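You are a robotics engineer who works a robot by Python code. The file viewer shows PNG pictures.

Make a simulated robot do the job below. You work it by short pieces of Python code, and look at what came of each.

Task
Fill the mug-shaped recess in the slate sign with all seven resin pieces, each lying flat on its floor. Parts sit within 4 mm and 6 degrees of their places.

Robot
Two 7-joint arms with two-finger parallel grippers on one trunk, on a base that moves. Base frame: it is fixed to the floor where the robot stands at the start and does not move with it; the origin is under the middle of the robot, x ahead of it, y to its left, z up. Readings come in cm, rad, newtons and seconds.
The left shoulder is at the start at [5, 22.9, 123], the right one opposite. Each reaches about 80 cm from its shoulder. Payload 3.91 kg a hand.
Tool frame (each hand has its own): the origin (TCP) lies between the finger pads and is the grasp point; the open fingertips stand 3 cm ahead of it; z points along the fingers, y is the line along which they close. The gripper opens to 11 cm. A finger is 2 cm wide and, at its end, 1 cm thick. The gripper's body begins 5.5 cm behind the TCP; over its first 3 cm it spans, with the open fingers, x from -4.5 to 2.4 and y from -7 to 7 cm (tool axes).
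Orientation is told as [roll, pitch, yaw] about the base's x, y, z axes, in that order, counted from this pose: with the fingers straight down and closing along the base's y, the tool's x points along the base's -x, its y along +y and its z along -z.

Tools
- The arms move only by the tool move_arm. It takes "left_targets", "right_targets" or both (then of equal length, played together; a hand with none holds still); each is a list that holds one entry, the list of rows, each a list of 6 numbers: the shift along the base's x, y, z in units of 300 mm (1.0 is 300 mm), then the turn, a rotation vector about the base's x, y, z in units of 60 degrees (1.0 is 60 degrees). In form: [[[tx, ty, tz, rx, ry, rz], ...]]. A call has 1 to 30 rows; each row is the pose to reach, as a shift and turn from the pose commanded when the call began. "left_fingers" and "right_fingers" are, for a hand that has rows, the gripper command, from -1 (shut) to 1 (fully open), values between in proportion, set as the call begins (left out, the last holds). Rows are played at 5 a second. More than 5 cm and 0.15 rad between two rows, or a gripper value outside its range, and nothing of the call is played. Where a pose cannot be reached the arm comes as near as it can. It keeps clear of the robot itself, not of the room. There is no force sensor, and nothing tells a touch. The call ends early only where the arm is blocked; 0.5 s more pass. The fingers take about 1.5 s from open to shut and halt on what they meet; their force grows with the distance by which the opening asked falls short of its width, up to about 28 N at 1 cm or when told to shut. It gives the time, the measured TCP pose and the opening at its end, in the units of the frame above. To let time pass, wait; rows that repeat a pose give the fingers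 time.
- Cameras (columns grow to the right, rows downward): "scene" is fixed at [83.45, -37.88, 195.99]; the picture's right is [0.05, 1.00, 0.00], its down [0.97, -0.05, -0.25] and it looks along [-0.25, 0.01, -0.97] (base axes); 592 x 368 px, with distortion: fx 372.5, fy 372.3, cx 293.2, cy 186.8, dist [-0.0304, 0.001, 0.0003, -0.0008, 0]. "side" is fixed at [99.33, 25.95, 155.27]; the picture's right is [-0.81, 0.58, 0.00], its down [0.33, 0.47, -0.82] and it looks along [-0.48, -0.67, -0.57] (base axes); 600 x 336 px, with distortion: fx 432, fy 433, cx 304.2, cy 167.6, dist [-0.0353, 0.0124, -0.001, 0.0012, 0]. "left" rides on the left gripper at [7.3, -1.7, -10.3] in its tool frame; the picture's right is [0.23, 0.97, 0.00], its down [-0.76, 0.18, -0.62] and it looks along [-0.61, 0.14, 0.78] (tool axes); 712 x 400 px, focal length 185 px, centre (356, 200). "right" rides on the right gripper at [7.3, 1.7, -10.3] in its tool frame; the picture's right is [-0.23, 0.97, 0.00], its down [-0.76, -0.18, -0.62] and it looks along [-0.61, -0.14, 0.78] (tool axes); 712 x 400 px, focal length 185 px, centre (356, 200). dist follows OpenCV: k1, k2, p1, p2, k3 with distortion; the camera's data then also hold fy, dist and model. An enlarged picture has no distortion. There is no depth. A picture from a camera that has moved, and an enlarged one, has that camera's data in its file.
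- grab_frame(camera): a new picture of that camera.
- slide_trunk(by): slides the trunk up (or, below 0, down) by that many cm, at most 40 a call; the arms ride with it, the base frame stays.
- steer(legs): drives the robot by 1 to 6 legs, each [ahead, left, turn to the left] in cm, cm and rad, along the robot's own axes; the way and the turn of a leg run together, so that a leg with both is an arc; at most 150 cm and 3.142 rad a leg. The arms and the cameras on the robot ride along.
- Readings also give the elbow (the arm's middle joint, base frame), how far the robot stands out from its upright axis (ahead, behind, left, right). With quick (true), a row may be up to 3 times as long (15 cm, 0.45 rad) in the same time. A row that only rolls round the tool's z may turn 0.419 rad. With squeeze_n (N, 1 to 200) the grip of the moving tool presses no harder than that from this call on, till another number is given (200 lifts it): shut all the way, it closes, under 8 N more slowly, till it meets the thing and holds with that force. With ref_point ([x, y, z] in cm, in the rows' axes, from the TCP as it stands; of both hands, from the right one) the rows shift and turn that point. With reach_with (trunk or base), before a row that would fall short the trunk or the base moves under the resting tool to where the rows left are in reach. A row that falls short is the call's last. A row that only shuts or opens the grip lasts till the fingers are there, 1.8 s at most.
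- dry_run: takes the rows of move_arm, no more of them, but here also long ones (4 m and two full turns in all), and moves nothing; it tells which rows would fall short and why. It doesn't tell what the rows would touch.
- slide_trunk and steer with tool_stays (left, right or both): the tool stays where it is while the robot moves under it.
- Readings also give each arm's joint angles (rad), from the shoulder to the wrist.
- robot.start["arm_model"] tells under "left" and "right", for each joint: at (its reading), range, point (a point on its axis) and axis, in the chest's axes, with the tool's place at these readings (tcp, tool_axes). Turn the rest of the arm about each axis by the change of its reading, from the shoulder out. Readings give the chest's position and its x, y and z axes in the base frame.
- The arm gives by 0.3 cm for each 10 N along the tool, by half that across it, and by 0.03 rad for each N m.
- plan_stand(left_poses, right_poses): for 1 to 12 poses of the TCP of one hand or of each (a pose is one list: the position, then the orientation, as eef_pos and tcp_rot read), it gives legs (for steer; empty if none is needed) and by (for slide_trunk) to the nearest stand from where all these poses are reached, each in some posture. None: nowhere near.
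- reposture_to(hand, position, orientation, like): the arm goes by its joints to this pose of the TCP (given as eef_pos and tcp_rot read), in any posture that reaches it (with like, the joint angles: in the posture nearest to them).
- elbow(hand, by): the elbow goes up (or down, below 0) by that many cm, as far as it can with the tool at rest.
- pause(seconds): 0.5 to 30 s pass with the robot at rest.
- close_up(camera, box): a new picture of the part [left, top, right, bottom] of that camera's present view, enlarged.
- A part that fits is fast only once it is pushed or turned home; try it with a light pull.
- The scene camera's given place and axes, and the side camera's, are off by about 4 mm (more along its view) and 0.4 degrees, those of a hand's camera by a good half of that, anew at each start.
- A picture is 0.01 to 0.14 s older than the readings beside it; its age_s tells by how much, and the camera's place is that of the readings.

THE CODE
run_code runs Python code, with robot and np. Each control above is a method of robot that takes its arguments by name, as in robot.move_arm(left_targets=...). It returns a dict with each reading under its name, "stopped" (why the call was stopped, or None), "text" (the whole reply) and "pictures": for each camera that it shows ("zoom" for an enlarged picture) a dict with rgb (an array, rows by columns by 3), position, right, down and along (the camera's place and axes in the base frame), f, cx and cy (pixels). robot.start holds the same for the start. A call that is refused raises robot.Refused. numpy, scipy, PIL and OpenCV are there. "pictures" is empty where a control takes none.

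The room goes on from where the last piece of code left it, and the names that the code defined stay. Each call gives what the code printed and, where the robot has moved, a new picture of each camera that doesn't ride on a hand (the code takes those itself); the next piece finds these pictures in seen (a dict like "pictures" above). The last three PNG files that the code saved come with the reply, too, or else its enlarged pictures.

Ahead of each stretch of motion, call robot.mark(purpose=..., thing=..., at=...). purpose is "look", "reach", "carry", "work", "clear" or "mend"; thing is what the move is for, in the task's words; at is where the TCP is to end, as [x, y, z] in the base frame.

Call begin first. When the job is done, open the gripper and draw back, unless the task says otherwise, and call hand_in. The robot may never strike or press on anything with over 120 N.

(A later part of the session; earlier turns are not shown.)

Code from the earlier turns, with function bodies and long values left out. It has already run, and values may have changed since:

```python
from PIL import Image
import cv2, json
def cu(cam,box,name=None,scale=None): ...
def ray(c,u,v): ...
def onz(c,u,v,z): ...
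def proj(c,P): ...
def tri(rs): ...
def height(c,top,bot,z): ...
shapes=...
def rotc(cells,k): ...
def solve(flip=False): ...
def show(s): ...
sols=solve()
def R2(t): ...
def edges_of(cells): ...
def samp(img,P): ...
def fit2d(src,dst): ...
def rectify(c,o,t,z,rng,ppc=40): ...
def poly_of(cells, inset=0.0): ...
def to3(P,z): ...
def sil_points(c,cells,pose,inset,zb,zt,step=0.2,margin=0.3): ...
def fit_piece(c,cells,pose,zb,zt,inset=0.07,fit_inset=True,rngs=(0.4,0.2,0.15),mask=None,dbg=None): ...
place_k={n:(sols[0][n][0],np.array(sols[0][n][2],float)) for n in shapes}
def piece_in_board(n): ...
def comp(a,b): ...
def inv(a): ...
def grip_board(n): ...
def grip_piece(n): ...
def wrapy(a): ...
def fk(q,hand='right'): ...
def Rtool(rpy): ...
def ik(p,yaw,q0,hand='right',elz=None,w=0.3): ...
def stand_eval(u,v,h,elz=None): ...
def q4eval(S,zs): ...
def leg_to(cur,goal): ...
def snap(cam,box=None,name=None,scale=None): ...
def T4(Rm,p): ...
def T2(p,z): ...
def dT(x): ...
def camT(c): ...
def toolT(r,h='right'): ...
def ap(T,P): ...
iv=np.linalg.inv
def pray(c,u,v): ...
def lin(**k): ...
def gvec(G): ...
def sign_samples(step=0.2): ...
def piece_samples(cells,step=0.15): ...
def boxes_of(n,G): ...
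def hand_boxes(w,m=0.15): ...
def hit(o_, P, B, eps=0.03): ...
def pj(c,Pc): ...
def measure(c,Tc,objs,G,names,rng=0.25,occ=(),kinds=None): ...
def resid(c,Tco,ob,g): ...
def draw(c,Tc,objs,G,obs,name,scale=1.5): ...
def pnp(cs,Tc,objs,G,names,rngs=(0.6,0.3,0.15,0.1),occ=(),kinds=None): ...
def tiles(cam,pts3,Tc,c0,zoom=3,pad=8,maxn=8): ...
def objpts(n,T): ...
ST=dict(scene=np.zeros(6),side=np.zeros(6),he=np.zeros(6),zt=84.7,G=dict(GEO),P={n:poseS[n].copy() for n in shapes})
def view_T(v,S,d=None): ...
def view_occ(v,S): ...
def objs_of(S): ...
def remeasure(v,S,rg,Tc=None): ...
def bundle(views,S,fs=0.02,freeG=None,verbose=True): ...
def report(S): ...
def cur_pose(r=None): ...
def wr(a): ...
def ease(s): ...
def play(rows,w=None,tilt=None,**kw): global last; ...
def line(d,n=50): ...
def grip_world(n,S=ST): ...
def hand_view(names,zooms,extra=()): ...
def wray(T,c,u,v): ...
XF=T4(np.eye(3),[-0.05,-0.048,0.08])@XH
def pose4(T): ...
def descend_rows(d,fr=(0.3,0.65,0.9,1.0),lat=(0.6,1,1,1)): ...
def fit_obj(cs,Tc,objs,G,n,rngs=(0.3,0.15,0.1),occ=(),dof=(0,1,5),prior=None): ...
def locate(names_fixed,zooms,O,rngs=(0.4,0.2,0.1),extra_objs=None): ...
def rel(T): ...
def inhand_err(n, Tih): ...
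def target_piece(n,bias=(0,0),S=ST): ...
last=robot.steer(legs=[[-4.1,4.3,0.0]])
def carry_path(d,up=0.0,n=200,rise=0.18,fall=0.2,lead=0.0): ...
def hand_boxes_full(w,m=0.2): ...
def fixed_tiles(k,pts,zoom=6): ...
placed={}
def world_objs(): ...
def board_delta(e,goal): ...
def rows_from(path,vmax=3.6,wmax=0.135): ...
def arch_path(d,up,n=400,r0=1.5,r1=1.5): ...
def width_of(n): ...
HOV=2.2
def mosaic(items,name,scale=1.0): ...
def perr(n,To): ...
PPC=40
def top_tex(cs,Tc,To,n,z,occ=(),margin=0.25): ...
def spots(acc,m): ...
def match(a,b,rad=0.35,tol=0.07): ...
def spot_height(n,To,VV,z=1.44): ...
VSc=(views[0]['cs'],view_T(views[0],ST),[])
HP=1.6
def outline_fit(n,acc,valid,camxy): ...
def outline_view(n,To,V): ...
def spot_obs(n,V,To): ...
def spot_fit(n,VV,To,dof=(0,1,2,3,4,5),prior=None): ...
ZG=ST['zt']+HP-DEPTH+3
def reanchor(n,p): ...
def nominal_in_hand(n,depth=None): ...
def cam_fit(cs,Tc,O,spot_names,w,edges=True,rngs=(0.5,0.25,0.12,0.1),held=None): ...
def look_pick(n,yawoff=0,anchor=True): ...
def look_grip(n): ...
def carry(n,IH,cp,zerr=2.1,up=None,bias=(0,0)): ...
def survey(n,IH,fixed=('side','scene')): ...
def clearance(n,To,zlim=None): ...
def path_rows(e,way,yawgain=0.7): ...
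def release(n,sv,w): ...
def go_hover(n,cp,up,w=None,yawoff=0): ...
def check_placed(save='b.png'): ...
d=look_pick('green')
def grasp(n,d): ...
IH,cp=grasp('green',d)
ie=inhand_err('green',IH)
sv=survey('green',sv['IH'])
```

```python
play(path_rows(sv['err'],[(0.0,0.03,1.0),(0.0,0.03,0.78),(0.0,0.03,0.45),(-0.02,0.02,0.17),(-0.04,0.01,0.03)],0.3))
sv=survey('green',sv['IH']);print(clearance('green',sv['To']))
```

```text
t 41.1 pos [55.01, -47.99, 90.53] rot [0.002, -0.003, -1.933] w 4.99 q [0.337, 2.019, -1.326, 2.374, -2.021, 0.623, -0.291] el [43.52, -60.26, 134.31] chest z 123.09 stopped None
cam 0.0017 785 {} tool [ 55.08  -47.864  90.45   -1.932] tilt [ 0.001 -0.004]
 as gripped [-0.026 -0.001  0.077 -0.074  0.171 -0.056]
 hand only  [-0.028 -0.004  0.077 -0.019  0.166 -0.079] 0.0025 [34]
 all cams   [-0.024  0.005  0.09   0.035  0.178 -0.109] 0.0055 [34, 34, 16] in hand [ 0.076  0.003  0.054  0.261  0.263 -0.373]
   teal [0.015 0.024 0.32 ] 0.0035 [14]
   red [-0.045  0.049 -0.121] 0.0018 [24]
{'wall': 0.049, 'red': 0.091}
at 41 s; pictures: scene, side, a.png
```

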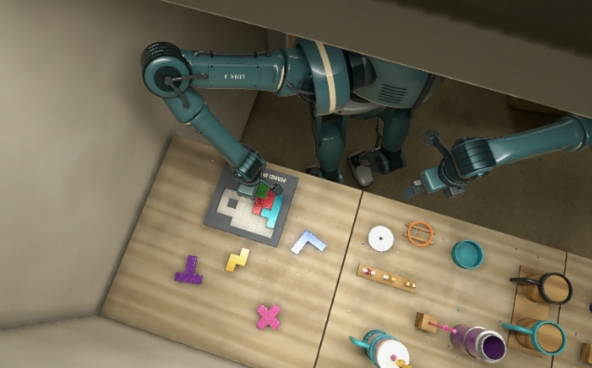

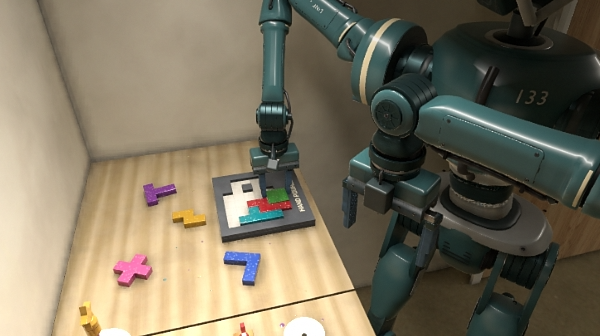

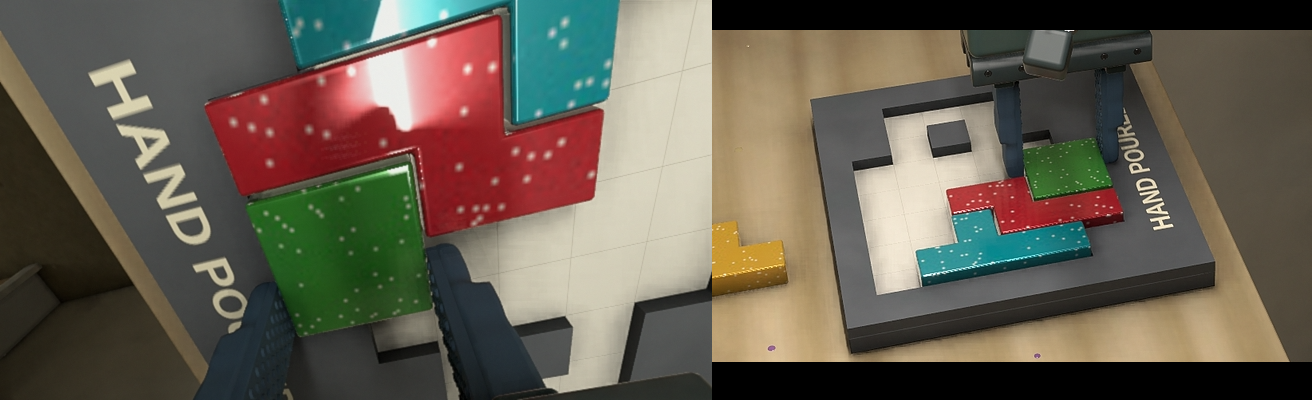

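```python
def set_k(n,k):
    cs=rotc(shapes[n],k);tg=sols[0][n][3];off=np.array(min(tg))-np.array(min(cs))
    assert {(r_+off[0],c_+off[1]) for r_,c_ in cs}==tg;place_k[n]=(k,off.astype(float))
set_k('yellow',3);print(grip_piece('yellow'),grip_world('yellow'),np.degrees(wrapy(grip_world('yellow')[2])))
def look_grip(n):
    O=world_objs();c0=snap('right');T0=camT(c0)@dT(ST['he']);w=last['right_grip_width']
    cs=tiles('right',objpts(n,O[n]),T0,c0,zoom=4,pad=12);V=(cs,T0,[(T0@iv(XF),hand_boxes(w,0.15))])
    To,e2,k2=spot_fit(n,[V],O[n],prior=[0,0,0.02,0.2,0.2,0]);IH=XF@iv(T0)@To
    cp,tl=pose4(T0@iv(XF));cr=cur_pose();cv,_=pose4(O[n]@iv(IH))
    cp[:2]=(cp[:2]+cr[:2]+cv[:2])/3;cp[2]=cv[2]
    print('tool',cp,'reading',cr,'by piece',cv,e2,k2,'in hand',inhand_err(n,IH))
    Image.fromarray(c0['rgb']).resize((1068,600),Image.BICUBIC).save('a.png')
    return IH,cp
cp=release('green',sv,6.85)
go_hover('yellow',cp,2.6)
d=look_pick('yellow');check_placed()
```

```text
[ 2.6    3.9   -7.854] [ 75.459 -52.02   -8.209] -110.33655634820364
t 41.7 pos [55.01, -47.99, 90.52] rot [0.002, -0.003, -1.933] w 6.82 q [0.337, 2.019, -1.326, 2.374, -2.021, 0.625, -0.291] el [43.52, -60.26, 134.31] chest z 123.09 stopped None
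delta [20.38  -4.156  0.644  0.006] 0.3680699040213219
11
t 44.2 pos [75.52, -52.17, 90.97] rot [-0.001, -0.004, -1.926] w 6.82 q [0.377, 1.546, -0.777, 1.679, -1.642, 1.18, -0.824] el [49.24, -60.49, 121.67] chest z 123.09 stopped None
cam 0.0039 717 {'yellow': 19} vs reading [-0.082  0.08  -0.05 ] | piece 0.0035 [20] outline vs map [-0.082 -0.097] -0.07 0.164 0.007 165
tool [ 75.536 -51.99   91.013  -1.924] [-0.001 -0.006] d [-0.071 -0.037 -2.119 -0.002]
side sign shift [0. 0.] 0.003; scene sign shift [-0.004  0.001] 0.004; 
  teal [ 0.015  0.025 -0.01  -0.044  0.038  0.299] 0.0068 [24, 23]
  red [-0.046  0.051 -0.01   0.027  0.014 -0.148] 0.0035 [24, 24]
  green [-0.027 -0.007 -0.008 -0.002  0.023 -0.142] 0.0029 [34, 34]
at 44 s; pictures: scene, side, a.png, b.png
```

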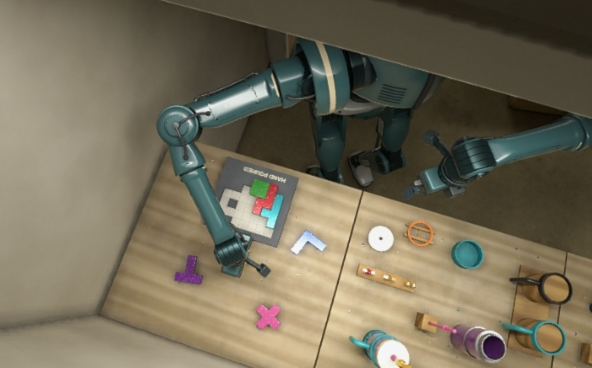

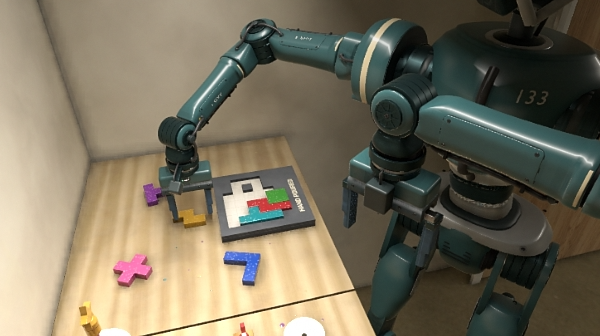

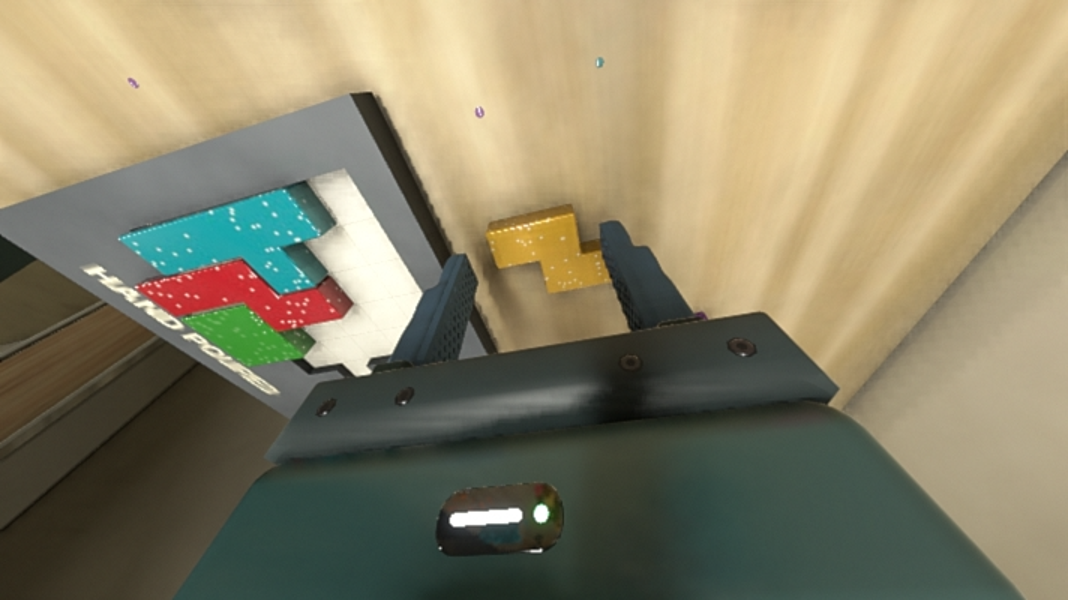

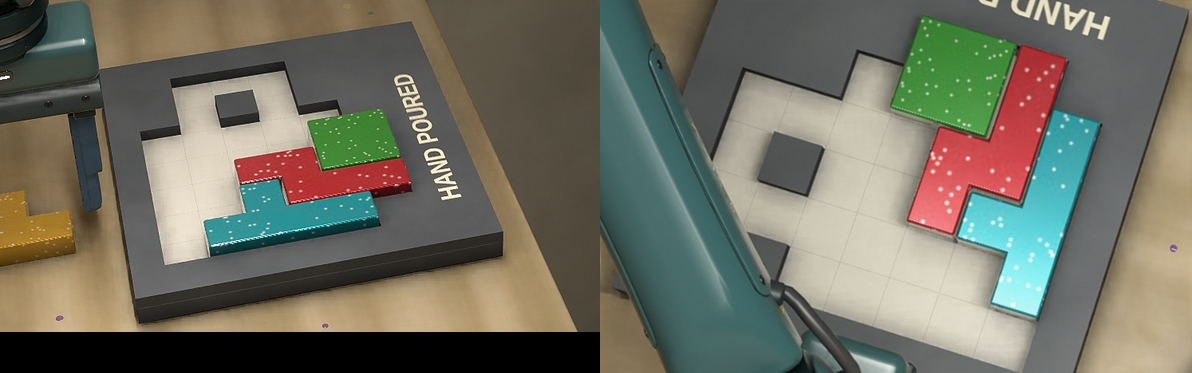

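```python
def hand_V(n,O=None):
    O=O or world_objs();c0=snap('right');T0=camT(c0)@dT(ST['he']);w=last['right_grip_width']
    return (tiles('right',objpts(n,O[n]),T0,c0,zoom=5,pad=12),T0,[(T0@iv(XF),hand_boxes(w,0.15))])
def show_outline(n,VV,name,To=None,sc=3):
    ims=[]
    for V in VV:
        T_,e,k=spot_fit(n,[V],world_objs()[n] if To is None else To,prior=[0,0,0.02,0.2,0.2,0]);acc,m=top_tex(V[0],V[1],T_,n,HP-0.12)
        im=cv2.resize(acc.astype(np.uint8),None,fx=sc,fy=sc,interpolation=cv2.INTER_CUBIC)
        P=((poly_of(shapes[n],0.075)+0.5)*PPC+0.5)*sc-0.5
        for i in range(len(P)):
            for s_ in np.linspace(0,1,14):
                p=P[i]*(1-s_)+P[(i+1)%len(P)]*s_;cv2.circle(im,(int(p[1]*8),int(p[0]*8)),10,(0,0,255) if n!='blue' else (255,0,0),-1,cv2.LINE_AA,3)
        ims.append(im);print(e,k)
    Image.fromarray(np.concatenate(ims,1)).save(name)
show_outline('yellow',[hand_V('yellow'),VSc],'a.png')
```

```text
0.0029 [20]
0.0008 [23]
at 44 s; pictures: a.png
```

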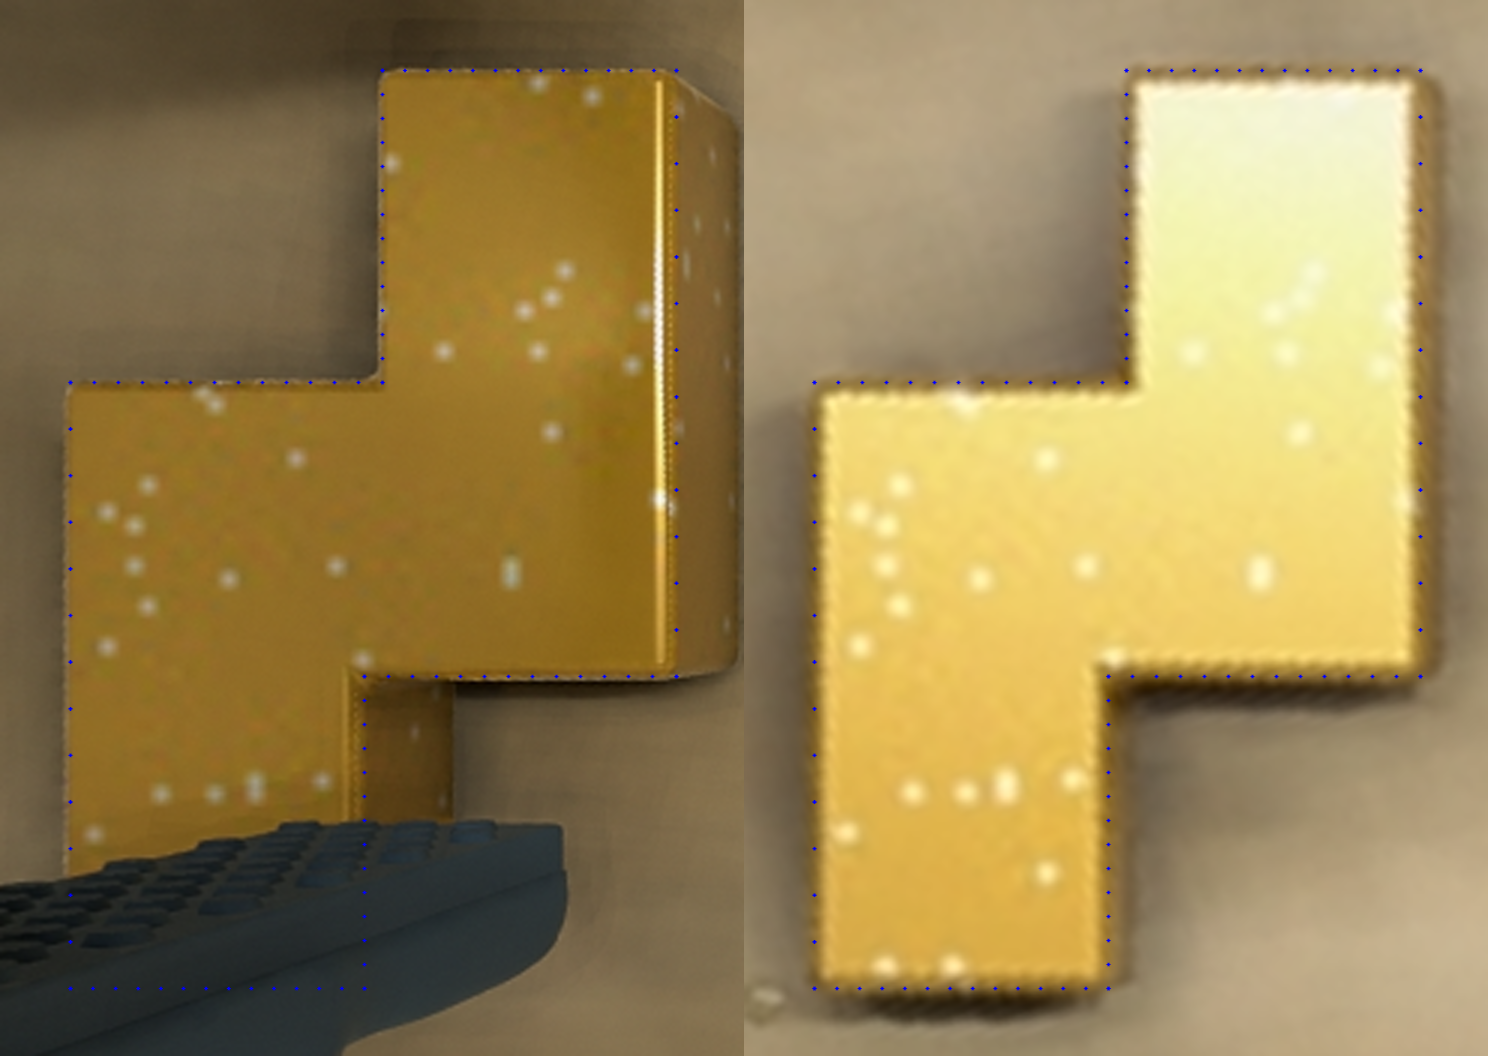

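```python
def grip_ok(n,IH):
    ie=inhand_err(n,IH);return abs(last['right_grip_width']-width_of(n))<0.2 and np.abs(ie[:3]).max()<0.3 and np.abs(ie[3:]).max()<3
IH,cp=grasp('yellow',d)
if grip_ok('yellow',IH):
    carry('yellow',IH,cp,bias=(0.03,-0.1),zerr=2.1,up=4.6)
    sv=survey('yellow',IH);print(clearance('yellow',sv['To']))
```

```text
t 45.3 pos [75.45, -52.12, 88.89] rot [0.001, -0.004, -1.926] w 6.82 q [0.358, 1.511, -0.794, 1.653, -1.672, 1.147, -0.822] el [49.51, -60.99, 120.58] chest z 123.09 stopped None
t 46.1 pos [75.45, -52.13, 88.89] rot [0.001, -0.004, -1.926] w 5.03 q [0.358, 1.511, -0.794, 1.653, -1.672, 1.147, -0.822] el [49.51, -60.99, 120.58] chest z 123.09 stopped None
tool [ 75.481 -52.033  88.926  -1.923] reading [ 75.45  -52.13   88.89   -1.926] by piece [ 75.495 -51.955  88.926  -1.93 ] 0.0027 [16] in hand [-0.058 -0.011  0.033  0.003  0.289 -0.226]
delta [-7.069  6.13   3.512 -1.575] -90.25811382519117
18
t 50.2 pos [68.39, -45.98, 92.39] rot [0.001, -0.003, 2.786] w 5.03 q [0.323, 1.724, -0.845, 2.072, -1.693, 1.051, 1.058] el [47.64, -61.22, 126.55] chest z 123.09 stopped None
cam 0.0032 1032 {} tool [ 68.343 -45.846  92.423   2.787] tilt [ 0.    -0.005]
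 as gripped [-0.055 -0.071  2.085 -0.006  0.012  0.118]
 hand only  [-0.052 -0.071  2.089  0.053  0.007  0.102] 0.0026 [16]
 all cams   [-0.061 -0.071  2.069 -0.061 -0.084  0.106] 0.0037 [16, 7, 0] in hand [-0.065 -0.012  0.049 -0.052  0.386 -0.214]
   teal [0.011 0.032 0.429] 0.0028 [10]
{'wall': 0.132, 'teal': 0.06, 'red': 0.14}
at 50 s; pictures: scene, side, a.png
```

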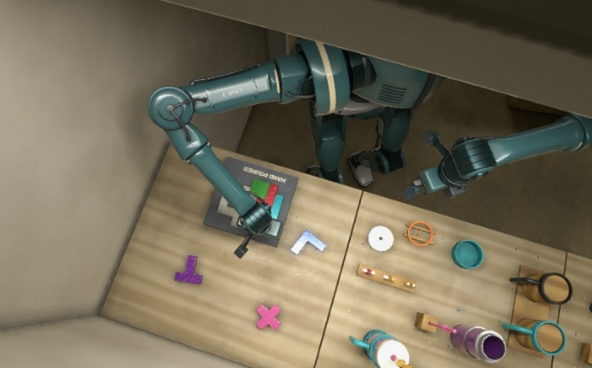

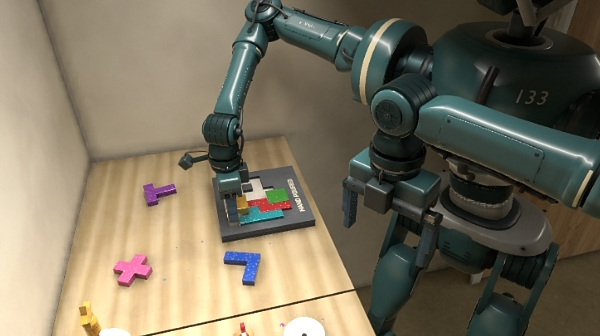

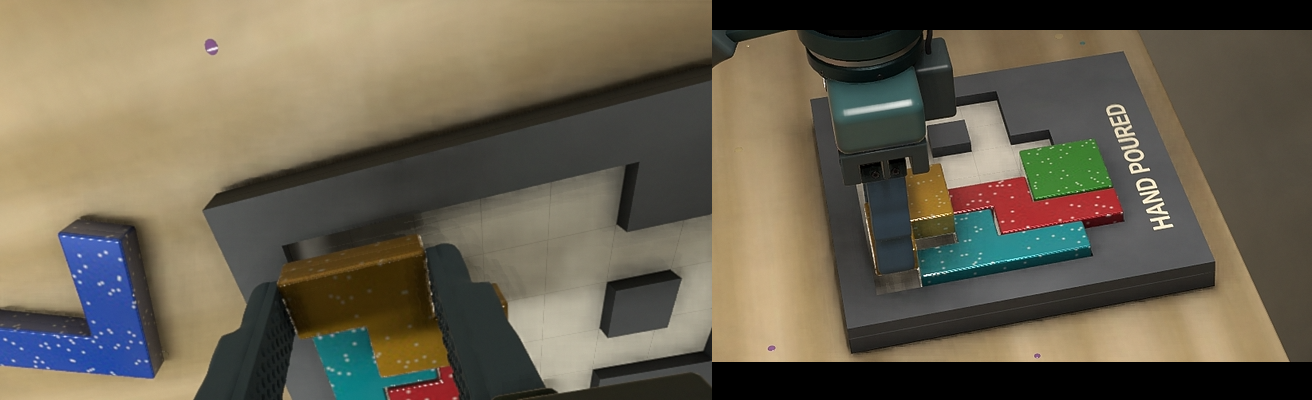

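```python
play(path_rows(sv['err'],[(-0.02,-0.07,1.88),(-0.02,-0.07,1.55),(-0.03,-0.07,1.22),(-0.03,-0.07,1.05)],0.3))
sv=survey('yellow',sv['IH']);cl=clearance('yellow',sv['To']);print(cl)
if cl['wall']>0.06 and sv['err'][2]<1.2:
    e=sv['err']
    play(path_rows(e,[(e[0],e[1],0.8),(e[0],e[1],0.5),(e[0]*.4+0.015,e[1]*.4+0.01,0.2),(0.025,0.02,0.02)],0.3))
    sv=survey('yellow',sv['IH']);print(clearance('yellow',sv['To']))
```

```text
t 51.2 pos [68.45, -46.03, 91.39] rot [0.0, -0.003, 2.786] w 5.03 q [0.311, 1.703, -0.853, 2.056, -1.714, 1.038, 1.061] el [47.53, -61.42, 125.79] chest z 123.09 stopped None
cam 0.0031 929 {} tool [ 68.375 -45.899  91.471   2.787] tilt [-0.001 -0.005]
 as gripped [-0.011 -0.106  1.117 -0.01  -0.107  0.096]
 hand only  [-0.003 -0.106  1.134  0.055 -0.012  0.106] 0.0026 [16]
 all cams   [-0.005 -0.108  1.135  0.004  0.075  0.134] 0.0033 [16, 7, 0] in hand [-0.057 -0.009  0.031 -0.038  0.204 -0.252]
   teal [0.01  0.029 0.388] 0.0015 [14]
{'wall': 0.074, 'teal': 0.118, 'red': 0.198}
t 52.2 pos [68.52, -45.89, 90.22] rot [0.0, -0.003, 2.786] w 5.03 q [0.298, 1.676, -0.86, 2.039, -1.744, 1.03, 1.07] el [47.97, -61.07, 125.13] chest z 123.09 stopped None
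cam 0.0031 811 {} tool [ 68.397 -45.811  90.344   2.786] tilt [-0.001 -0.005]
 as gripped [-0.016 -0.018  0.008 -0.     0.088  0.129]
 hand only  [-0.014 -0.015  0.007  0.084  0.01   0.092] 0.0026 [16]
 all cams   [-0.02  -0.017 -0.005 -0.024 -0.013  0.111] 0.0026 [16, 6, 0] in hand [-0.063 -0.011  0.044 -0.061  0.305 -0.234]
   teal [0.007 0.026 0.39 ] 0.0016 [17]
{'wall': 0.089, 'teal': 0.103, 'red': 0.182}
at 52 s; pictures: scene, side, a.png
```

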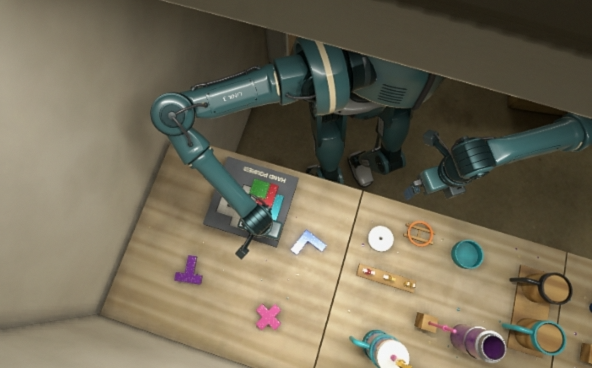

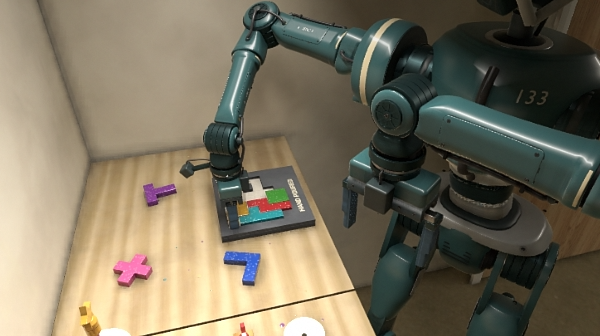

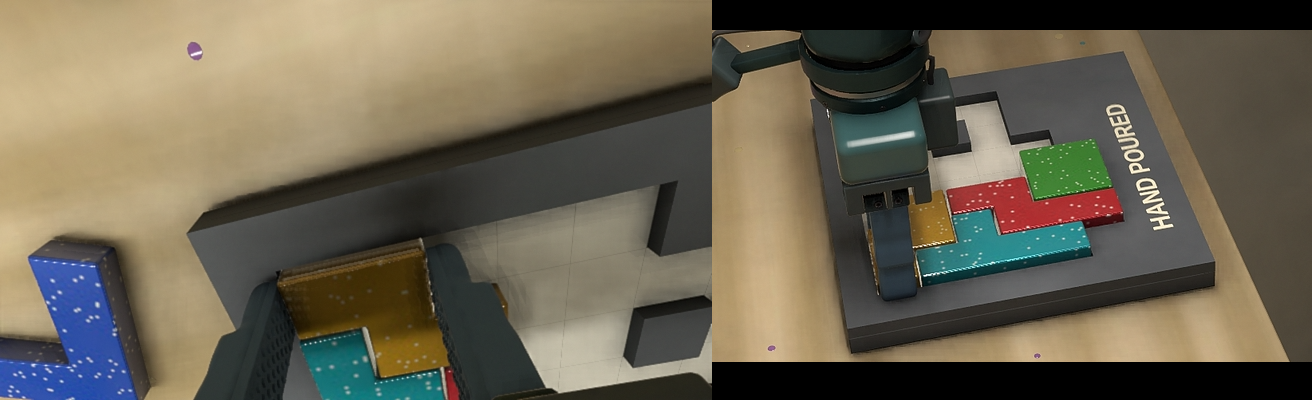

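```python
cp=release('yellow',sv,6.2)
go_hover('purple',cp,2.7)
d=look_pick('purple');check_placed()
```

```text
t 52.7 pos [68.35, -45.77, 90.2] rot [-0.004, -0.005, 2.78] w 6.19 q [0.298, 1.674, -0.862, 2.039, -1.744, 1.026, 1.075] el [47.97, -61.07, 125.13] chest z 123.09 stopped None
delta [  9.781 -21.793   0.75    1.745] 99.9885105131089
18
t 56.6 pos [78.43, -67.87, 91.04] rot [-0.002, -0.004, -1.758] w 9.4 q [0.476, 1.442, -0.764, 1.044, -1.531, 1.269, -1.583] el [50.71, -60.06, 118.8] chest z 122.97 stopped None
cam 0.0018 942 {'purple': 43} vs reading [-0.082  0.089  0.108] | piece 0.0035 [43] outline vs map [-0.017 -0.012] -0.04 0.081 0.006 264
re-anchored
tool [ 78.347 -67.608  91.023  -1.756] [-0.004 -0.005] d [-0.186 -0.004 -2.129  0.004]
side sign shift [ 0.001 -0.001] 0.003; scene sign shift [-0.004  0.003] 0.004; 
  teal [ 0.015  0.026 -0.01  -0.046  0.027  0.31 ] 0.0049 [24, 22]
  red [-0.046  0.05  -0.01   0.028  0.013 -0.151] 0.0035 [24, 24]
  green [-0.027 -0.007 -0.008 -0.     0.023 -0.141] 0.0029 [34, 34]
  yellow [-0.031 -0.016 -0.014 -0.054  0.149 -0.212] 0.0056 [22, 13]
at 57 s; pictures: scene, side, a.png, b.png
```

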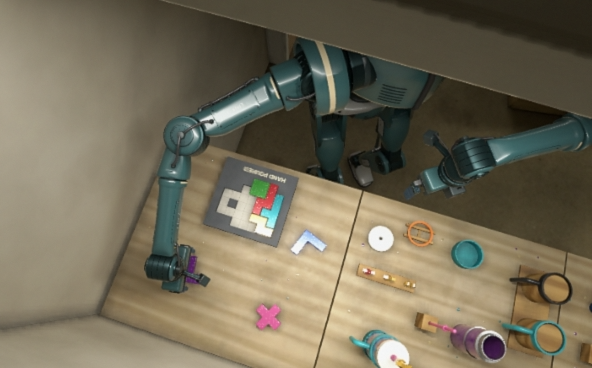

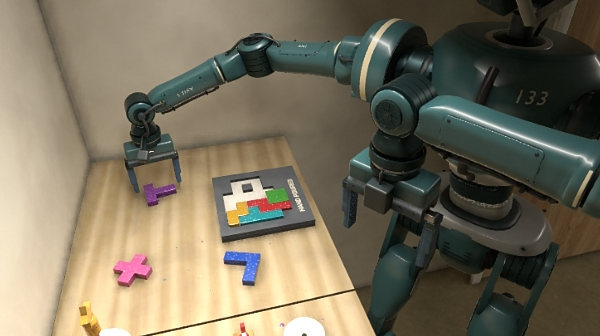

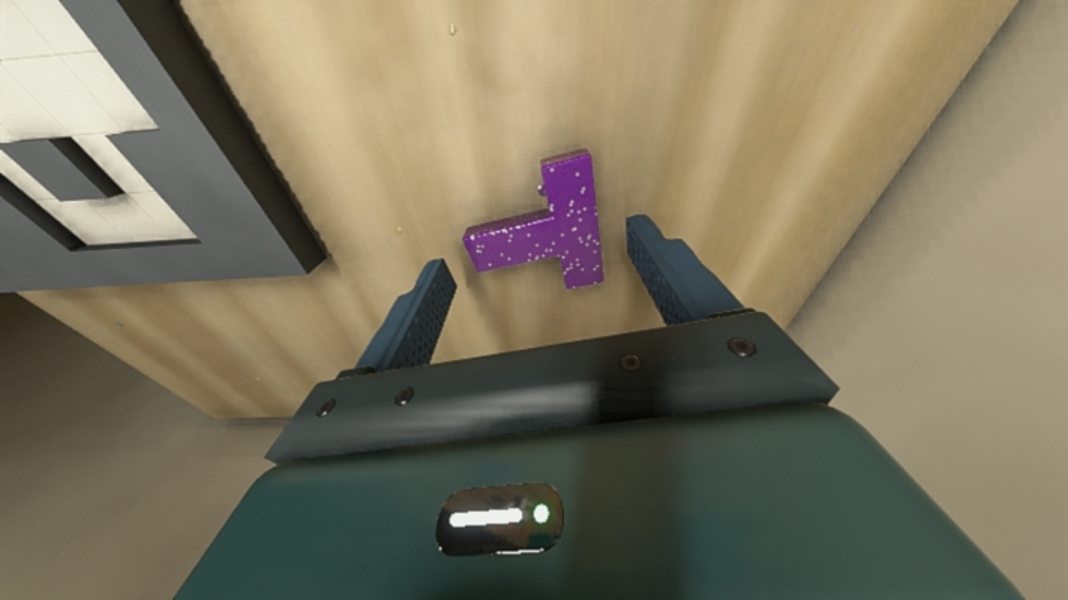

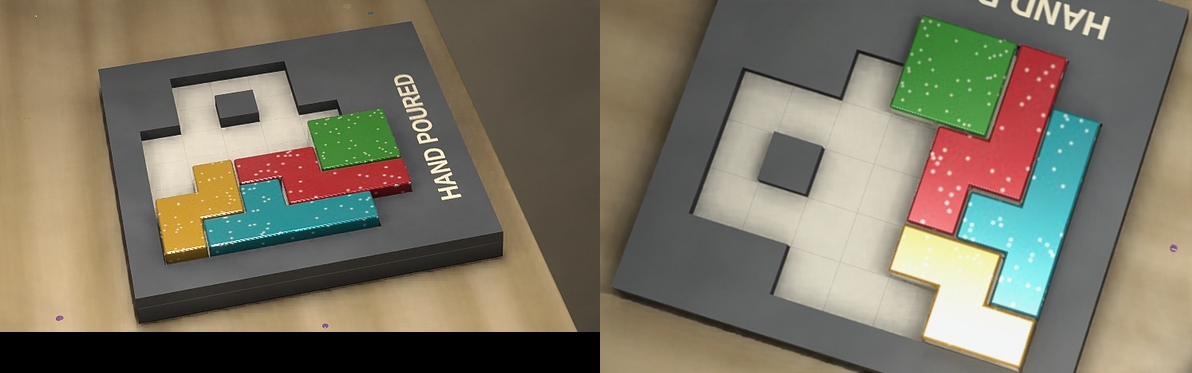

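```python
IH,cp=grasp('purple',d)
if grip_ok('purple',IH):
    carry('purple',IH,cp,bias=(-0.02,0.0),zerr=2.1,up=4.8)
    sv=survey('purple',IH);print(clearance('purple',sv['To']))
```

```text
t 57.7 pos [78.16, -67.68, 88.84] rot [0.0, -0.004, -1.758] w 9.4 q [0.447, 1.417, -0.78, 1.025, -1.524, 1.222, -1.59] el [50.68, -59.75, 117.85] chest z 122.97 stopped None
t 58.5 pos [78.16, -67.69, 88.84] rot [0.0, -0.004, -1.758] w 7.62 q [0.447, 1.417, -0.78, 1.025, -1.525, 1.222, -1.59] el [50.68, -59.75, 117.85] chest z 122.97 stopped None
tool [ 78.141 -67.6    88.879  -1.757] reading [ 78.16  -67.69   88.84   -1.758] by piece [ 78.194 -67.542  88.879  -1.753] 0.0036 [43] in hand [-0.058 -0.012 -0.014 -0.173  0.321 -0.05 ]
delta [-14.448  16.707   3.512  -0.167] -9.59596929150667
14
t 61.6 pos [63.57, -51.05, 92.6] rot [-0.001, 0.002, -1.914] w 7.62 q [0.305, 1.955, -1.058, 2.121, -1.597, 0.77, -0.672] el [44.84, -60.34, 133.19] chest z 123.14 stopped None
cam 0.0025 481 {} tool [ 63.522 -50.853  92.458  -1.914] tilt [-0.002 -0.   ]
 as gripped [-0.189 -0.001  2.167  0.3   -0.07   0.586]
 hand only  [-0.188 -0.006  2.167  0.289 -0.072  0.601] 0.0034 [43]
 all cams   [-0.185 -0.013  2.156  0.26   0.004  0.574] 0.0051 [43, 42, 7] in hand [-0.07  -0.007 -0.003 -0.099  0.282 -0.038]
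   teal [0.013 0.033 0.336] 0.0044 [23]
   red [-0.045  0.058 -0.164] 0.0015 [24]
   green [-0.023  0.001 -0.113] 0.0029 [32]
   yellow [-0.033 -0.007 -0.094] 0.0094 [23]
{'wall': 0.076, 'red': 0.213, 'yellow': -0.042}
at 62 s; pictures: scene, side, a.png
```

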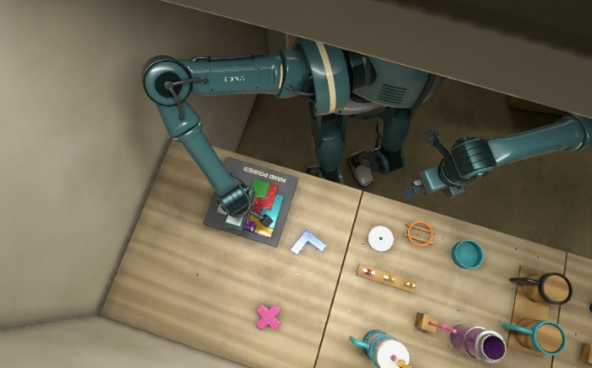

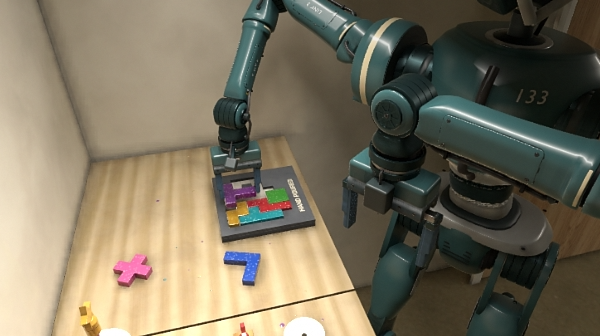

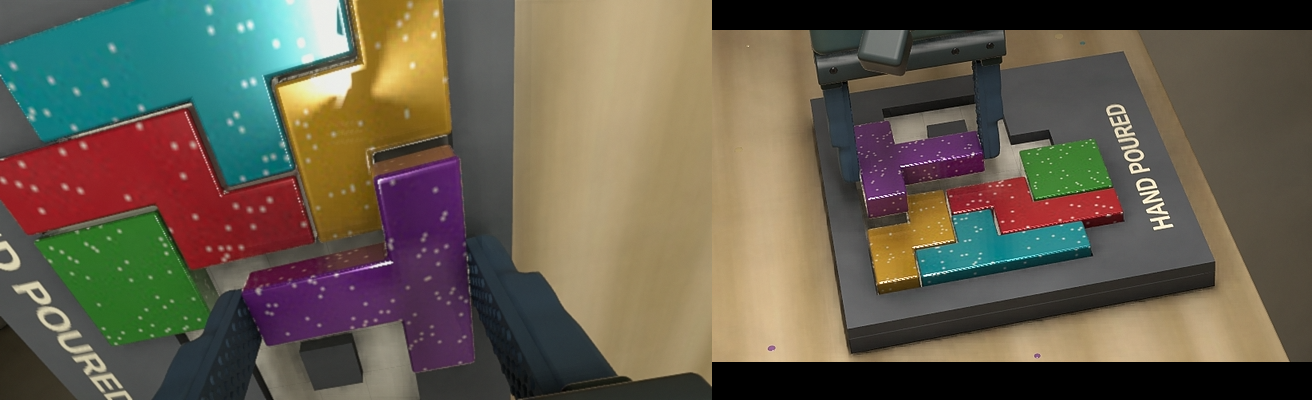

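```python
play(path_rows(sv['err'],[(-0.07,-0.01,1.98),(-0.07,-0.01,1.65),(-0.075,-0.005,1.28),(-0.08,0.0,1.05)],0.45))
sv=survey('purple',sv['IH']);cl=clearance('purple',sv['To']);print(cl)
if cl['wall']>0.055 and sv['err'][2]<1.2:
    e=sv['err']
    play(path_rows(e,[(e[0],e[1],0.8),(e[0],e[1],0.5),(e[0]*.4+0.02,e[1]*.4+0.01,0.2),(0.035,0.02,0.02)],0.3))
    sv=survey('purple',sv['IH']);print(clearance('purple',sv['To']))
```

```text
t 62.7 pos [63.7, -51.01, 91.17] rot [-0.001, -0.007, -1.925] w 7.62 q [0.29, 1.918, -1.058, 2.105, -1.644, 0.77, -0.628] el [45.58, -60.81, 131.81] chest z 123.14 stopped None
cam 0.0026 441 {} tool [ 63.653 -50.816  91.312  -1.923] tilt [ 0.001 -0.009]
 as gripped [-0.067  0.033  1.01  -0.249 -0.141  0.054]
 hand only  [-0.069  0.041  1.021 -0.216 -0.235  0.092] 0.0036 [43]
 all cams   [-0.071  0.035  1.015 -0.194 -0.102  0.024] 0.0038 [43, 43, 7] in hand [-0.068 -0.01  -0.008 -0.06   0.337 -0.009]
   teal [0.009 0.036 0.357] 0.0025 [23]
   red [-0.049  0.059 -0.155] 0.0016 [24]
   green [-0.026  0.002 -0.118] 0.002 [31]
   yellow [-0.036  0.009  0.064] 0.0088 [22]
{'wall': 0.111, 'red': 0.153, 'yellow': 0.089}
t 63.8 pos [63.94, -51.13, 90.17] rot [-0.003, -0.007, -1.925] w 7.62 q [0.278, 1.888, -1.061, 2.08, -1.663, 0.764, -0.623] el [45.87, -60.68, 131.21] chest z 123.15 stopped None
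cam 0.0023 355 {} tool [ 63.758 -50.969  90.304  -1.925] tilt [-0.002 -0.009]
 as gripped [ 0.068 -0.072  0.007 -0.189  0.082 -0.08 ]
 hand only  [ 0.068 -0.07   0.009 -0.241 -0.043 -0.016] 0.0037 [43]
 all cams   [ 0.066 -0.05   0.038 -0.168 -0.04  -0.001] 0.0048 [43, 42, 7] in hand [-0.047 -0.014 -0.039 -0.182  0.358 -0.087]
   teal [0.021 0.026 0.289] 0.0017 [23]
   red [-0.041  0.053 -0.193] 0.0013 [24]
   green [-0.02   0.    -0.163] 0.0019 [32]
   yellow [-0.028 -0.005 -0.005] 0.0086 [23]
{'wall': 0.009, 'red': 0.238, 'yellow': 0.175}
at 64 s; pictures: scene, side, a.png
```

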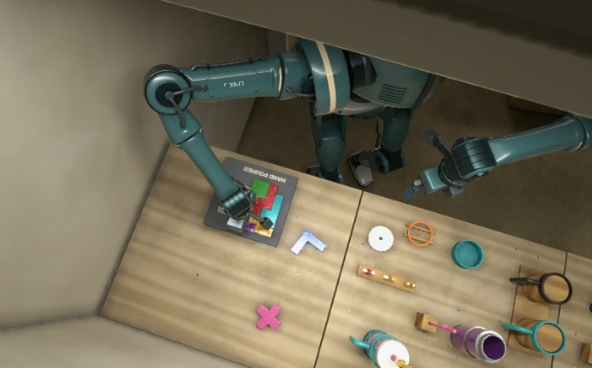

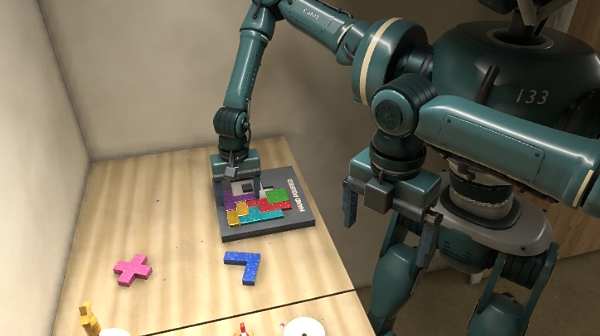

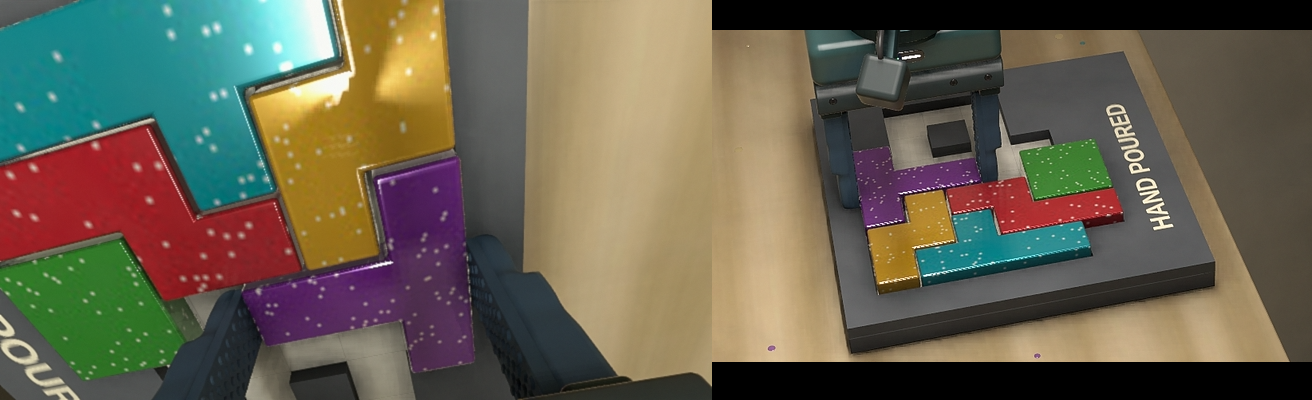

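```python
cp=release('purple',sv,9.0)
go_hover('pink',cp,2.7)
d=look_pick('pink');check_placed()
show_outline('pink',[hand_V('pink')],'c.png',sc=2)
```

```text
t 64.4 pos [64.07, -51.13, 90.24] rot [-0.003, -0.007, -1.925] w 9.02 q [0.278, 1.887, -1.059, 2.077, -1.662, 0.768, -0.625] el [46.15, -60.7, 131.07] chest z 123.14 stopped None
delta [28.708  5.627  0.79  -0.481] -27.57873110592342
14
t 67.6 pos [92.55, -45.43, 91.08] rot [-0.005, -0.004, -2.408] w 9.42 q [0.935, 0.843, -0.749, 0.906, -2.08, 1.56, -0.581] el [62.8, -48.5, 111.58] chest z 123.14 stopped None
cam 0.0016 0 {'pink': 31, 'blue': 24} vs reading [-0.028  0.278 -0.046] | piece 0.004 [31] outline vs map [0.014 0.019] 0.02 0.066 0.009 238
re-anchored
tool [ 92.449 -45.271  91.093  -2.408] [-0.005 -0.006] d [ 0.04  -0.069 -2.199  0.001]
side sign shift [ 0.003 -0.003] 0.003; scene sign shift [-0.008  0.015] 0.009; 
  teal [ 0.015  0.025 -0.01  -0.047  0.027  0.311] 0.0048 [24, 24]
  red [-0.041  0.057 -0.005  0.046 -0.056 -0.06 ] 0.0045 [24, 13]
  green [-0.021  0.007  0.002  0.028  0.027 -0.137] 0.0094 [34, 7]
  yellow [-0.03   0.003 -0.01  -0.015  0.025  0.094] 0.0073 [23, 15]
  purple [ 0.064 -0.059 -0.008  0.023  0.053 -0.043] 0.0034 [43, 0]
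    flat: [ 0.066 -0.049  0.     0.     0.    -0.011] 0.0035 [43]
0.0062 [31]
at 68 s; pictures: scene, side, a.png, b.png, c.png
```

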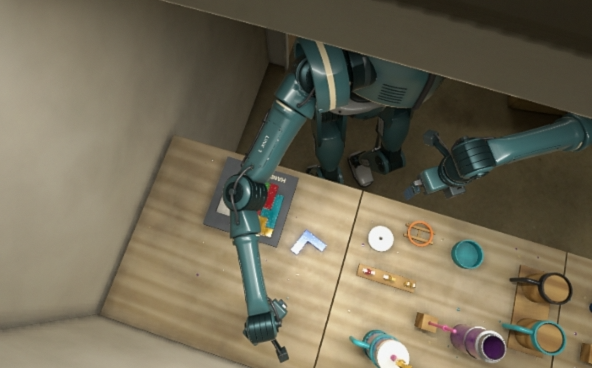

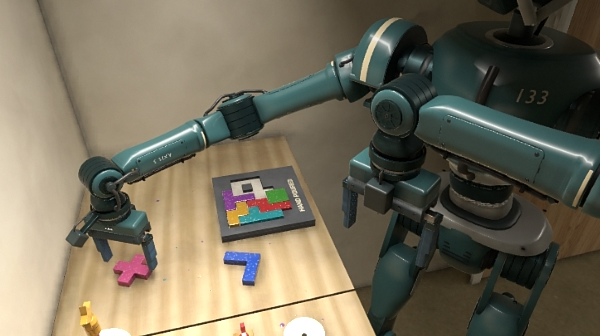

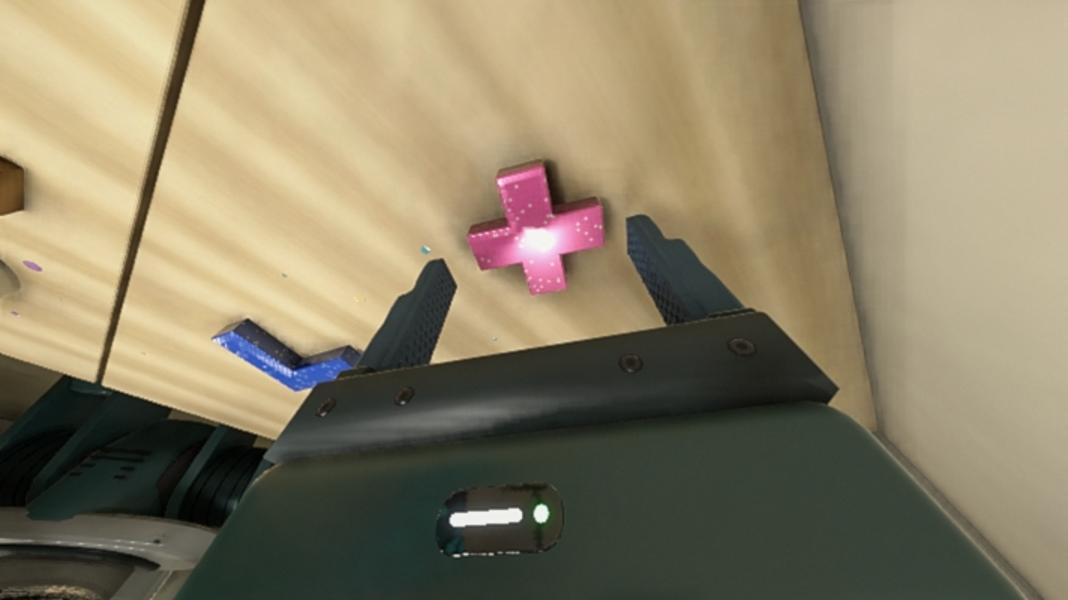

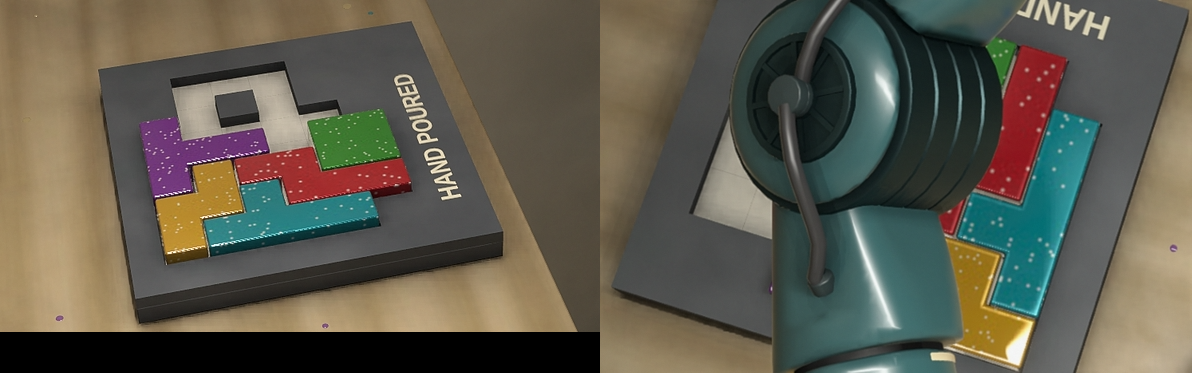

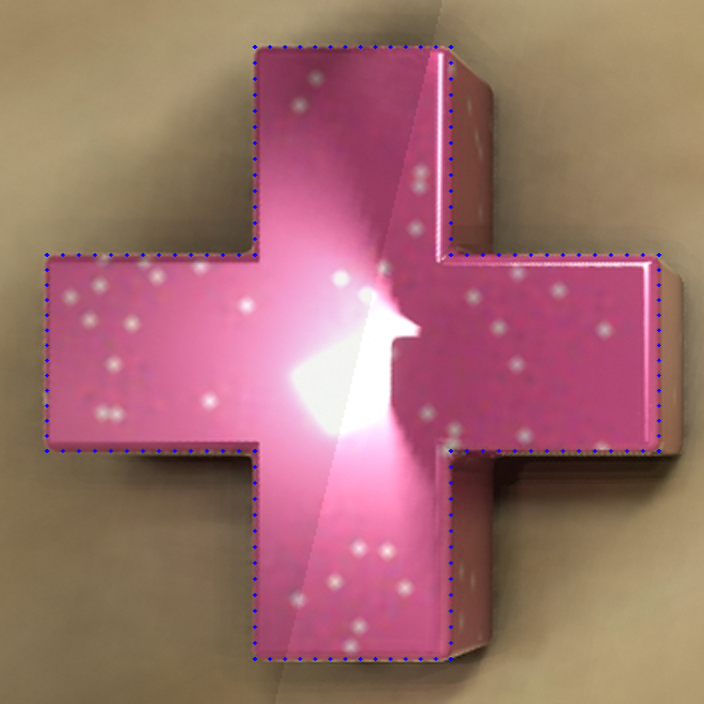

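```python
IH,cp=grasp('pink',d)
if grip_ok('pink',IH):
    carry('pink',IH,cp,bias=(0.02,-0.04),zerr=2.1,up=4.8)
    sv=survey('pink',IH);print(clearance('pink',sv['To']))
```

```text
t 68.6 pos [92.64, -45.51, 88.76] rot [-0.005, -0.004, -2.408] w 9.42 q [0.922, 0.817, -0.759, 0.846, -2.086, 1.508, -0.606] el [63.07, -47.7, 110.99] chest z 123.14 stopped None
t 69.4 pos [92.64, -45.52, 88.75] rot [-0.005, -0.004, -2.408] w 7.58 q [0.922, 0.817, -0.759, 0.846, -2.086, 1.508, -0.606] el [63.07, -47.7, 110.99] chest z 123.14 stopped None
tool [ 92.614 -45.462  88.858  -2.406] reading [ 92.64  -45.52   88.75   -2.408] by piece [ 92.514 -45.337  88.858  -2.407] 0.0024 [34] in hand [-0.007 -0.002 -0.036 -0.239  0.266 -0.041]
delta [-34.7    -6.175   3.512   0.482] 27.615595084274545
18
t 73.3 pos [58.06, -51.68, 92.2] rot [0.0, -0.002, -1.927] w 7.58 q [0.262, 2.093, -1.215, 2.255, -1.691, 0.571, -0.607] el [43.55, -58.9, 136.91] chest z 123.14 stopped None
cam 0.0148 314 {} tool [ 57.597 -51.512  92.064  -1.922] tilt [ 0.03  -0.008]
 as gripped [-0.188 -0.047  1.797 -0.212 -1.98   0.152]
 hand only  [-0.188 -0.044  1.794 -0.216 -2.016  0.165] 0.0021 [34]
 all cams   [-0.175  0.161  2.068  1.494  0.58  -0.914] 0.0322 [32, 24, 6] in hand [ 0.173  0.059 -0.308  2.325  1.959  1.04 ]
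   red [-0.106 -0.065 -0.019] 0.0185 [14]
   green [ 0.034 -0.044 -0.333] 0.0211 [16]
   yellow [-0.156 -0.125  0.272] 0.0064 [15]
   purple [-0.027 -0.157 -0.226] 0.0101 [43]
{'wall': -0.16, 'red': 0.031, 'green': -0.062, 'purple': -0.03}
at 73 s; pictures: scene, side, a.png
```

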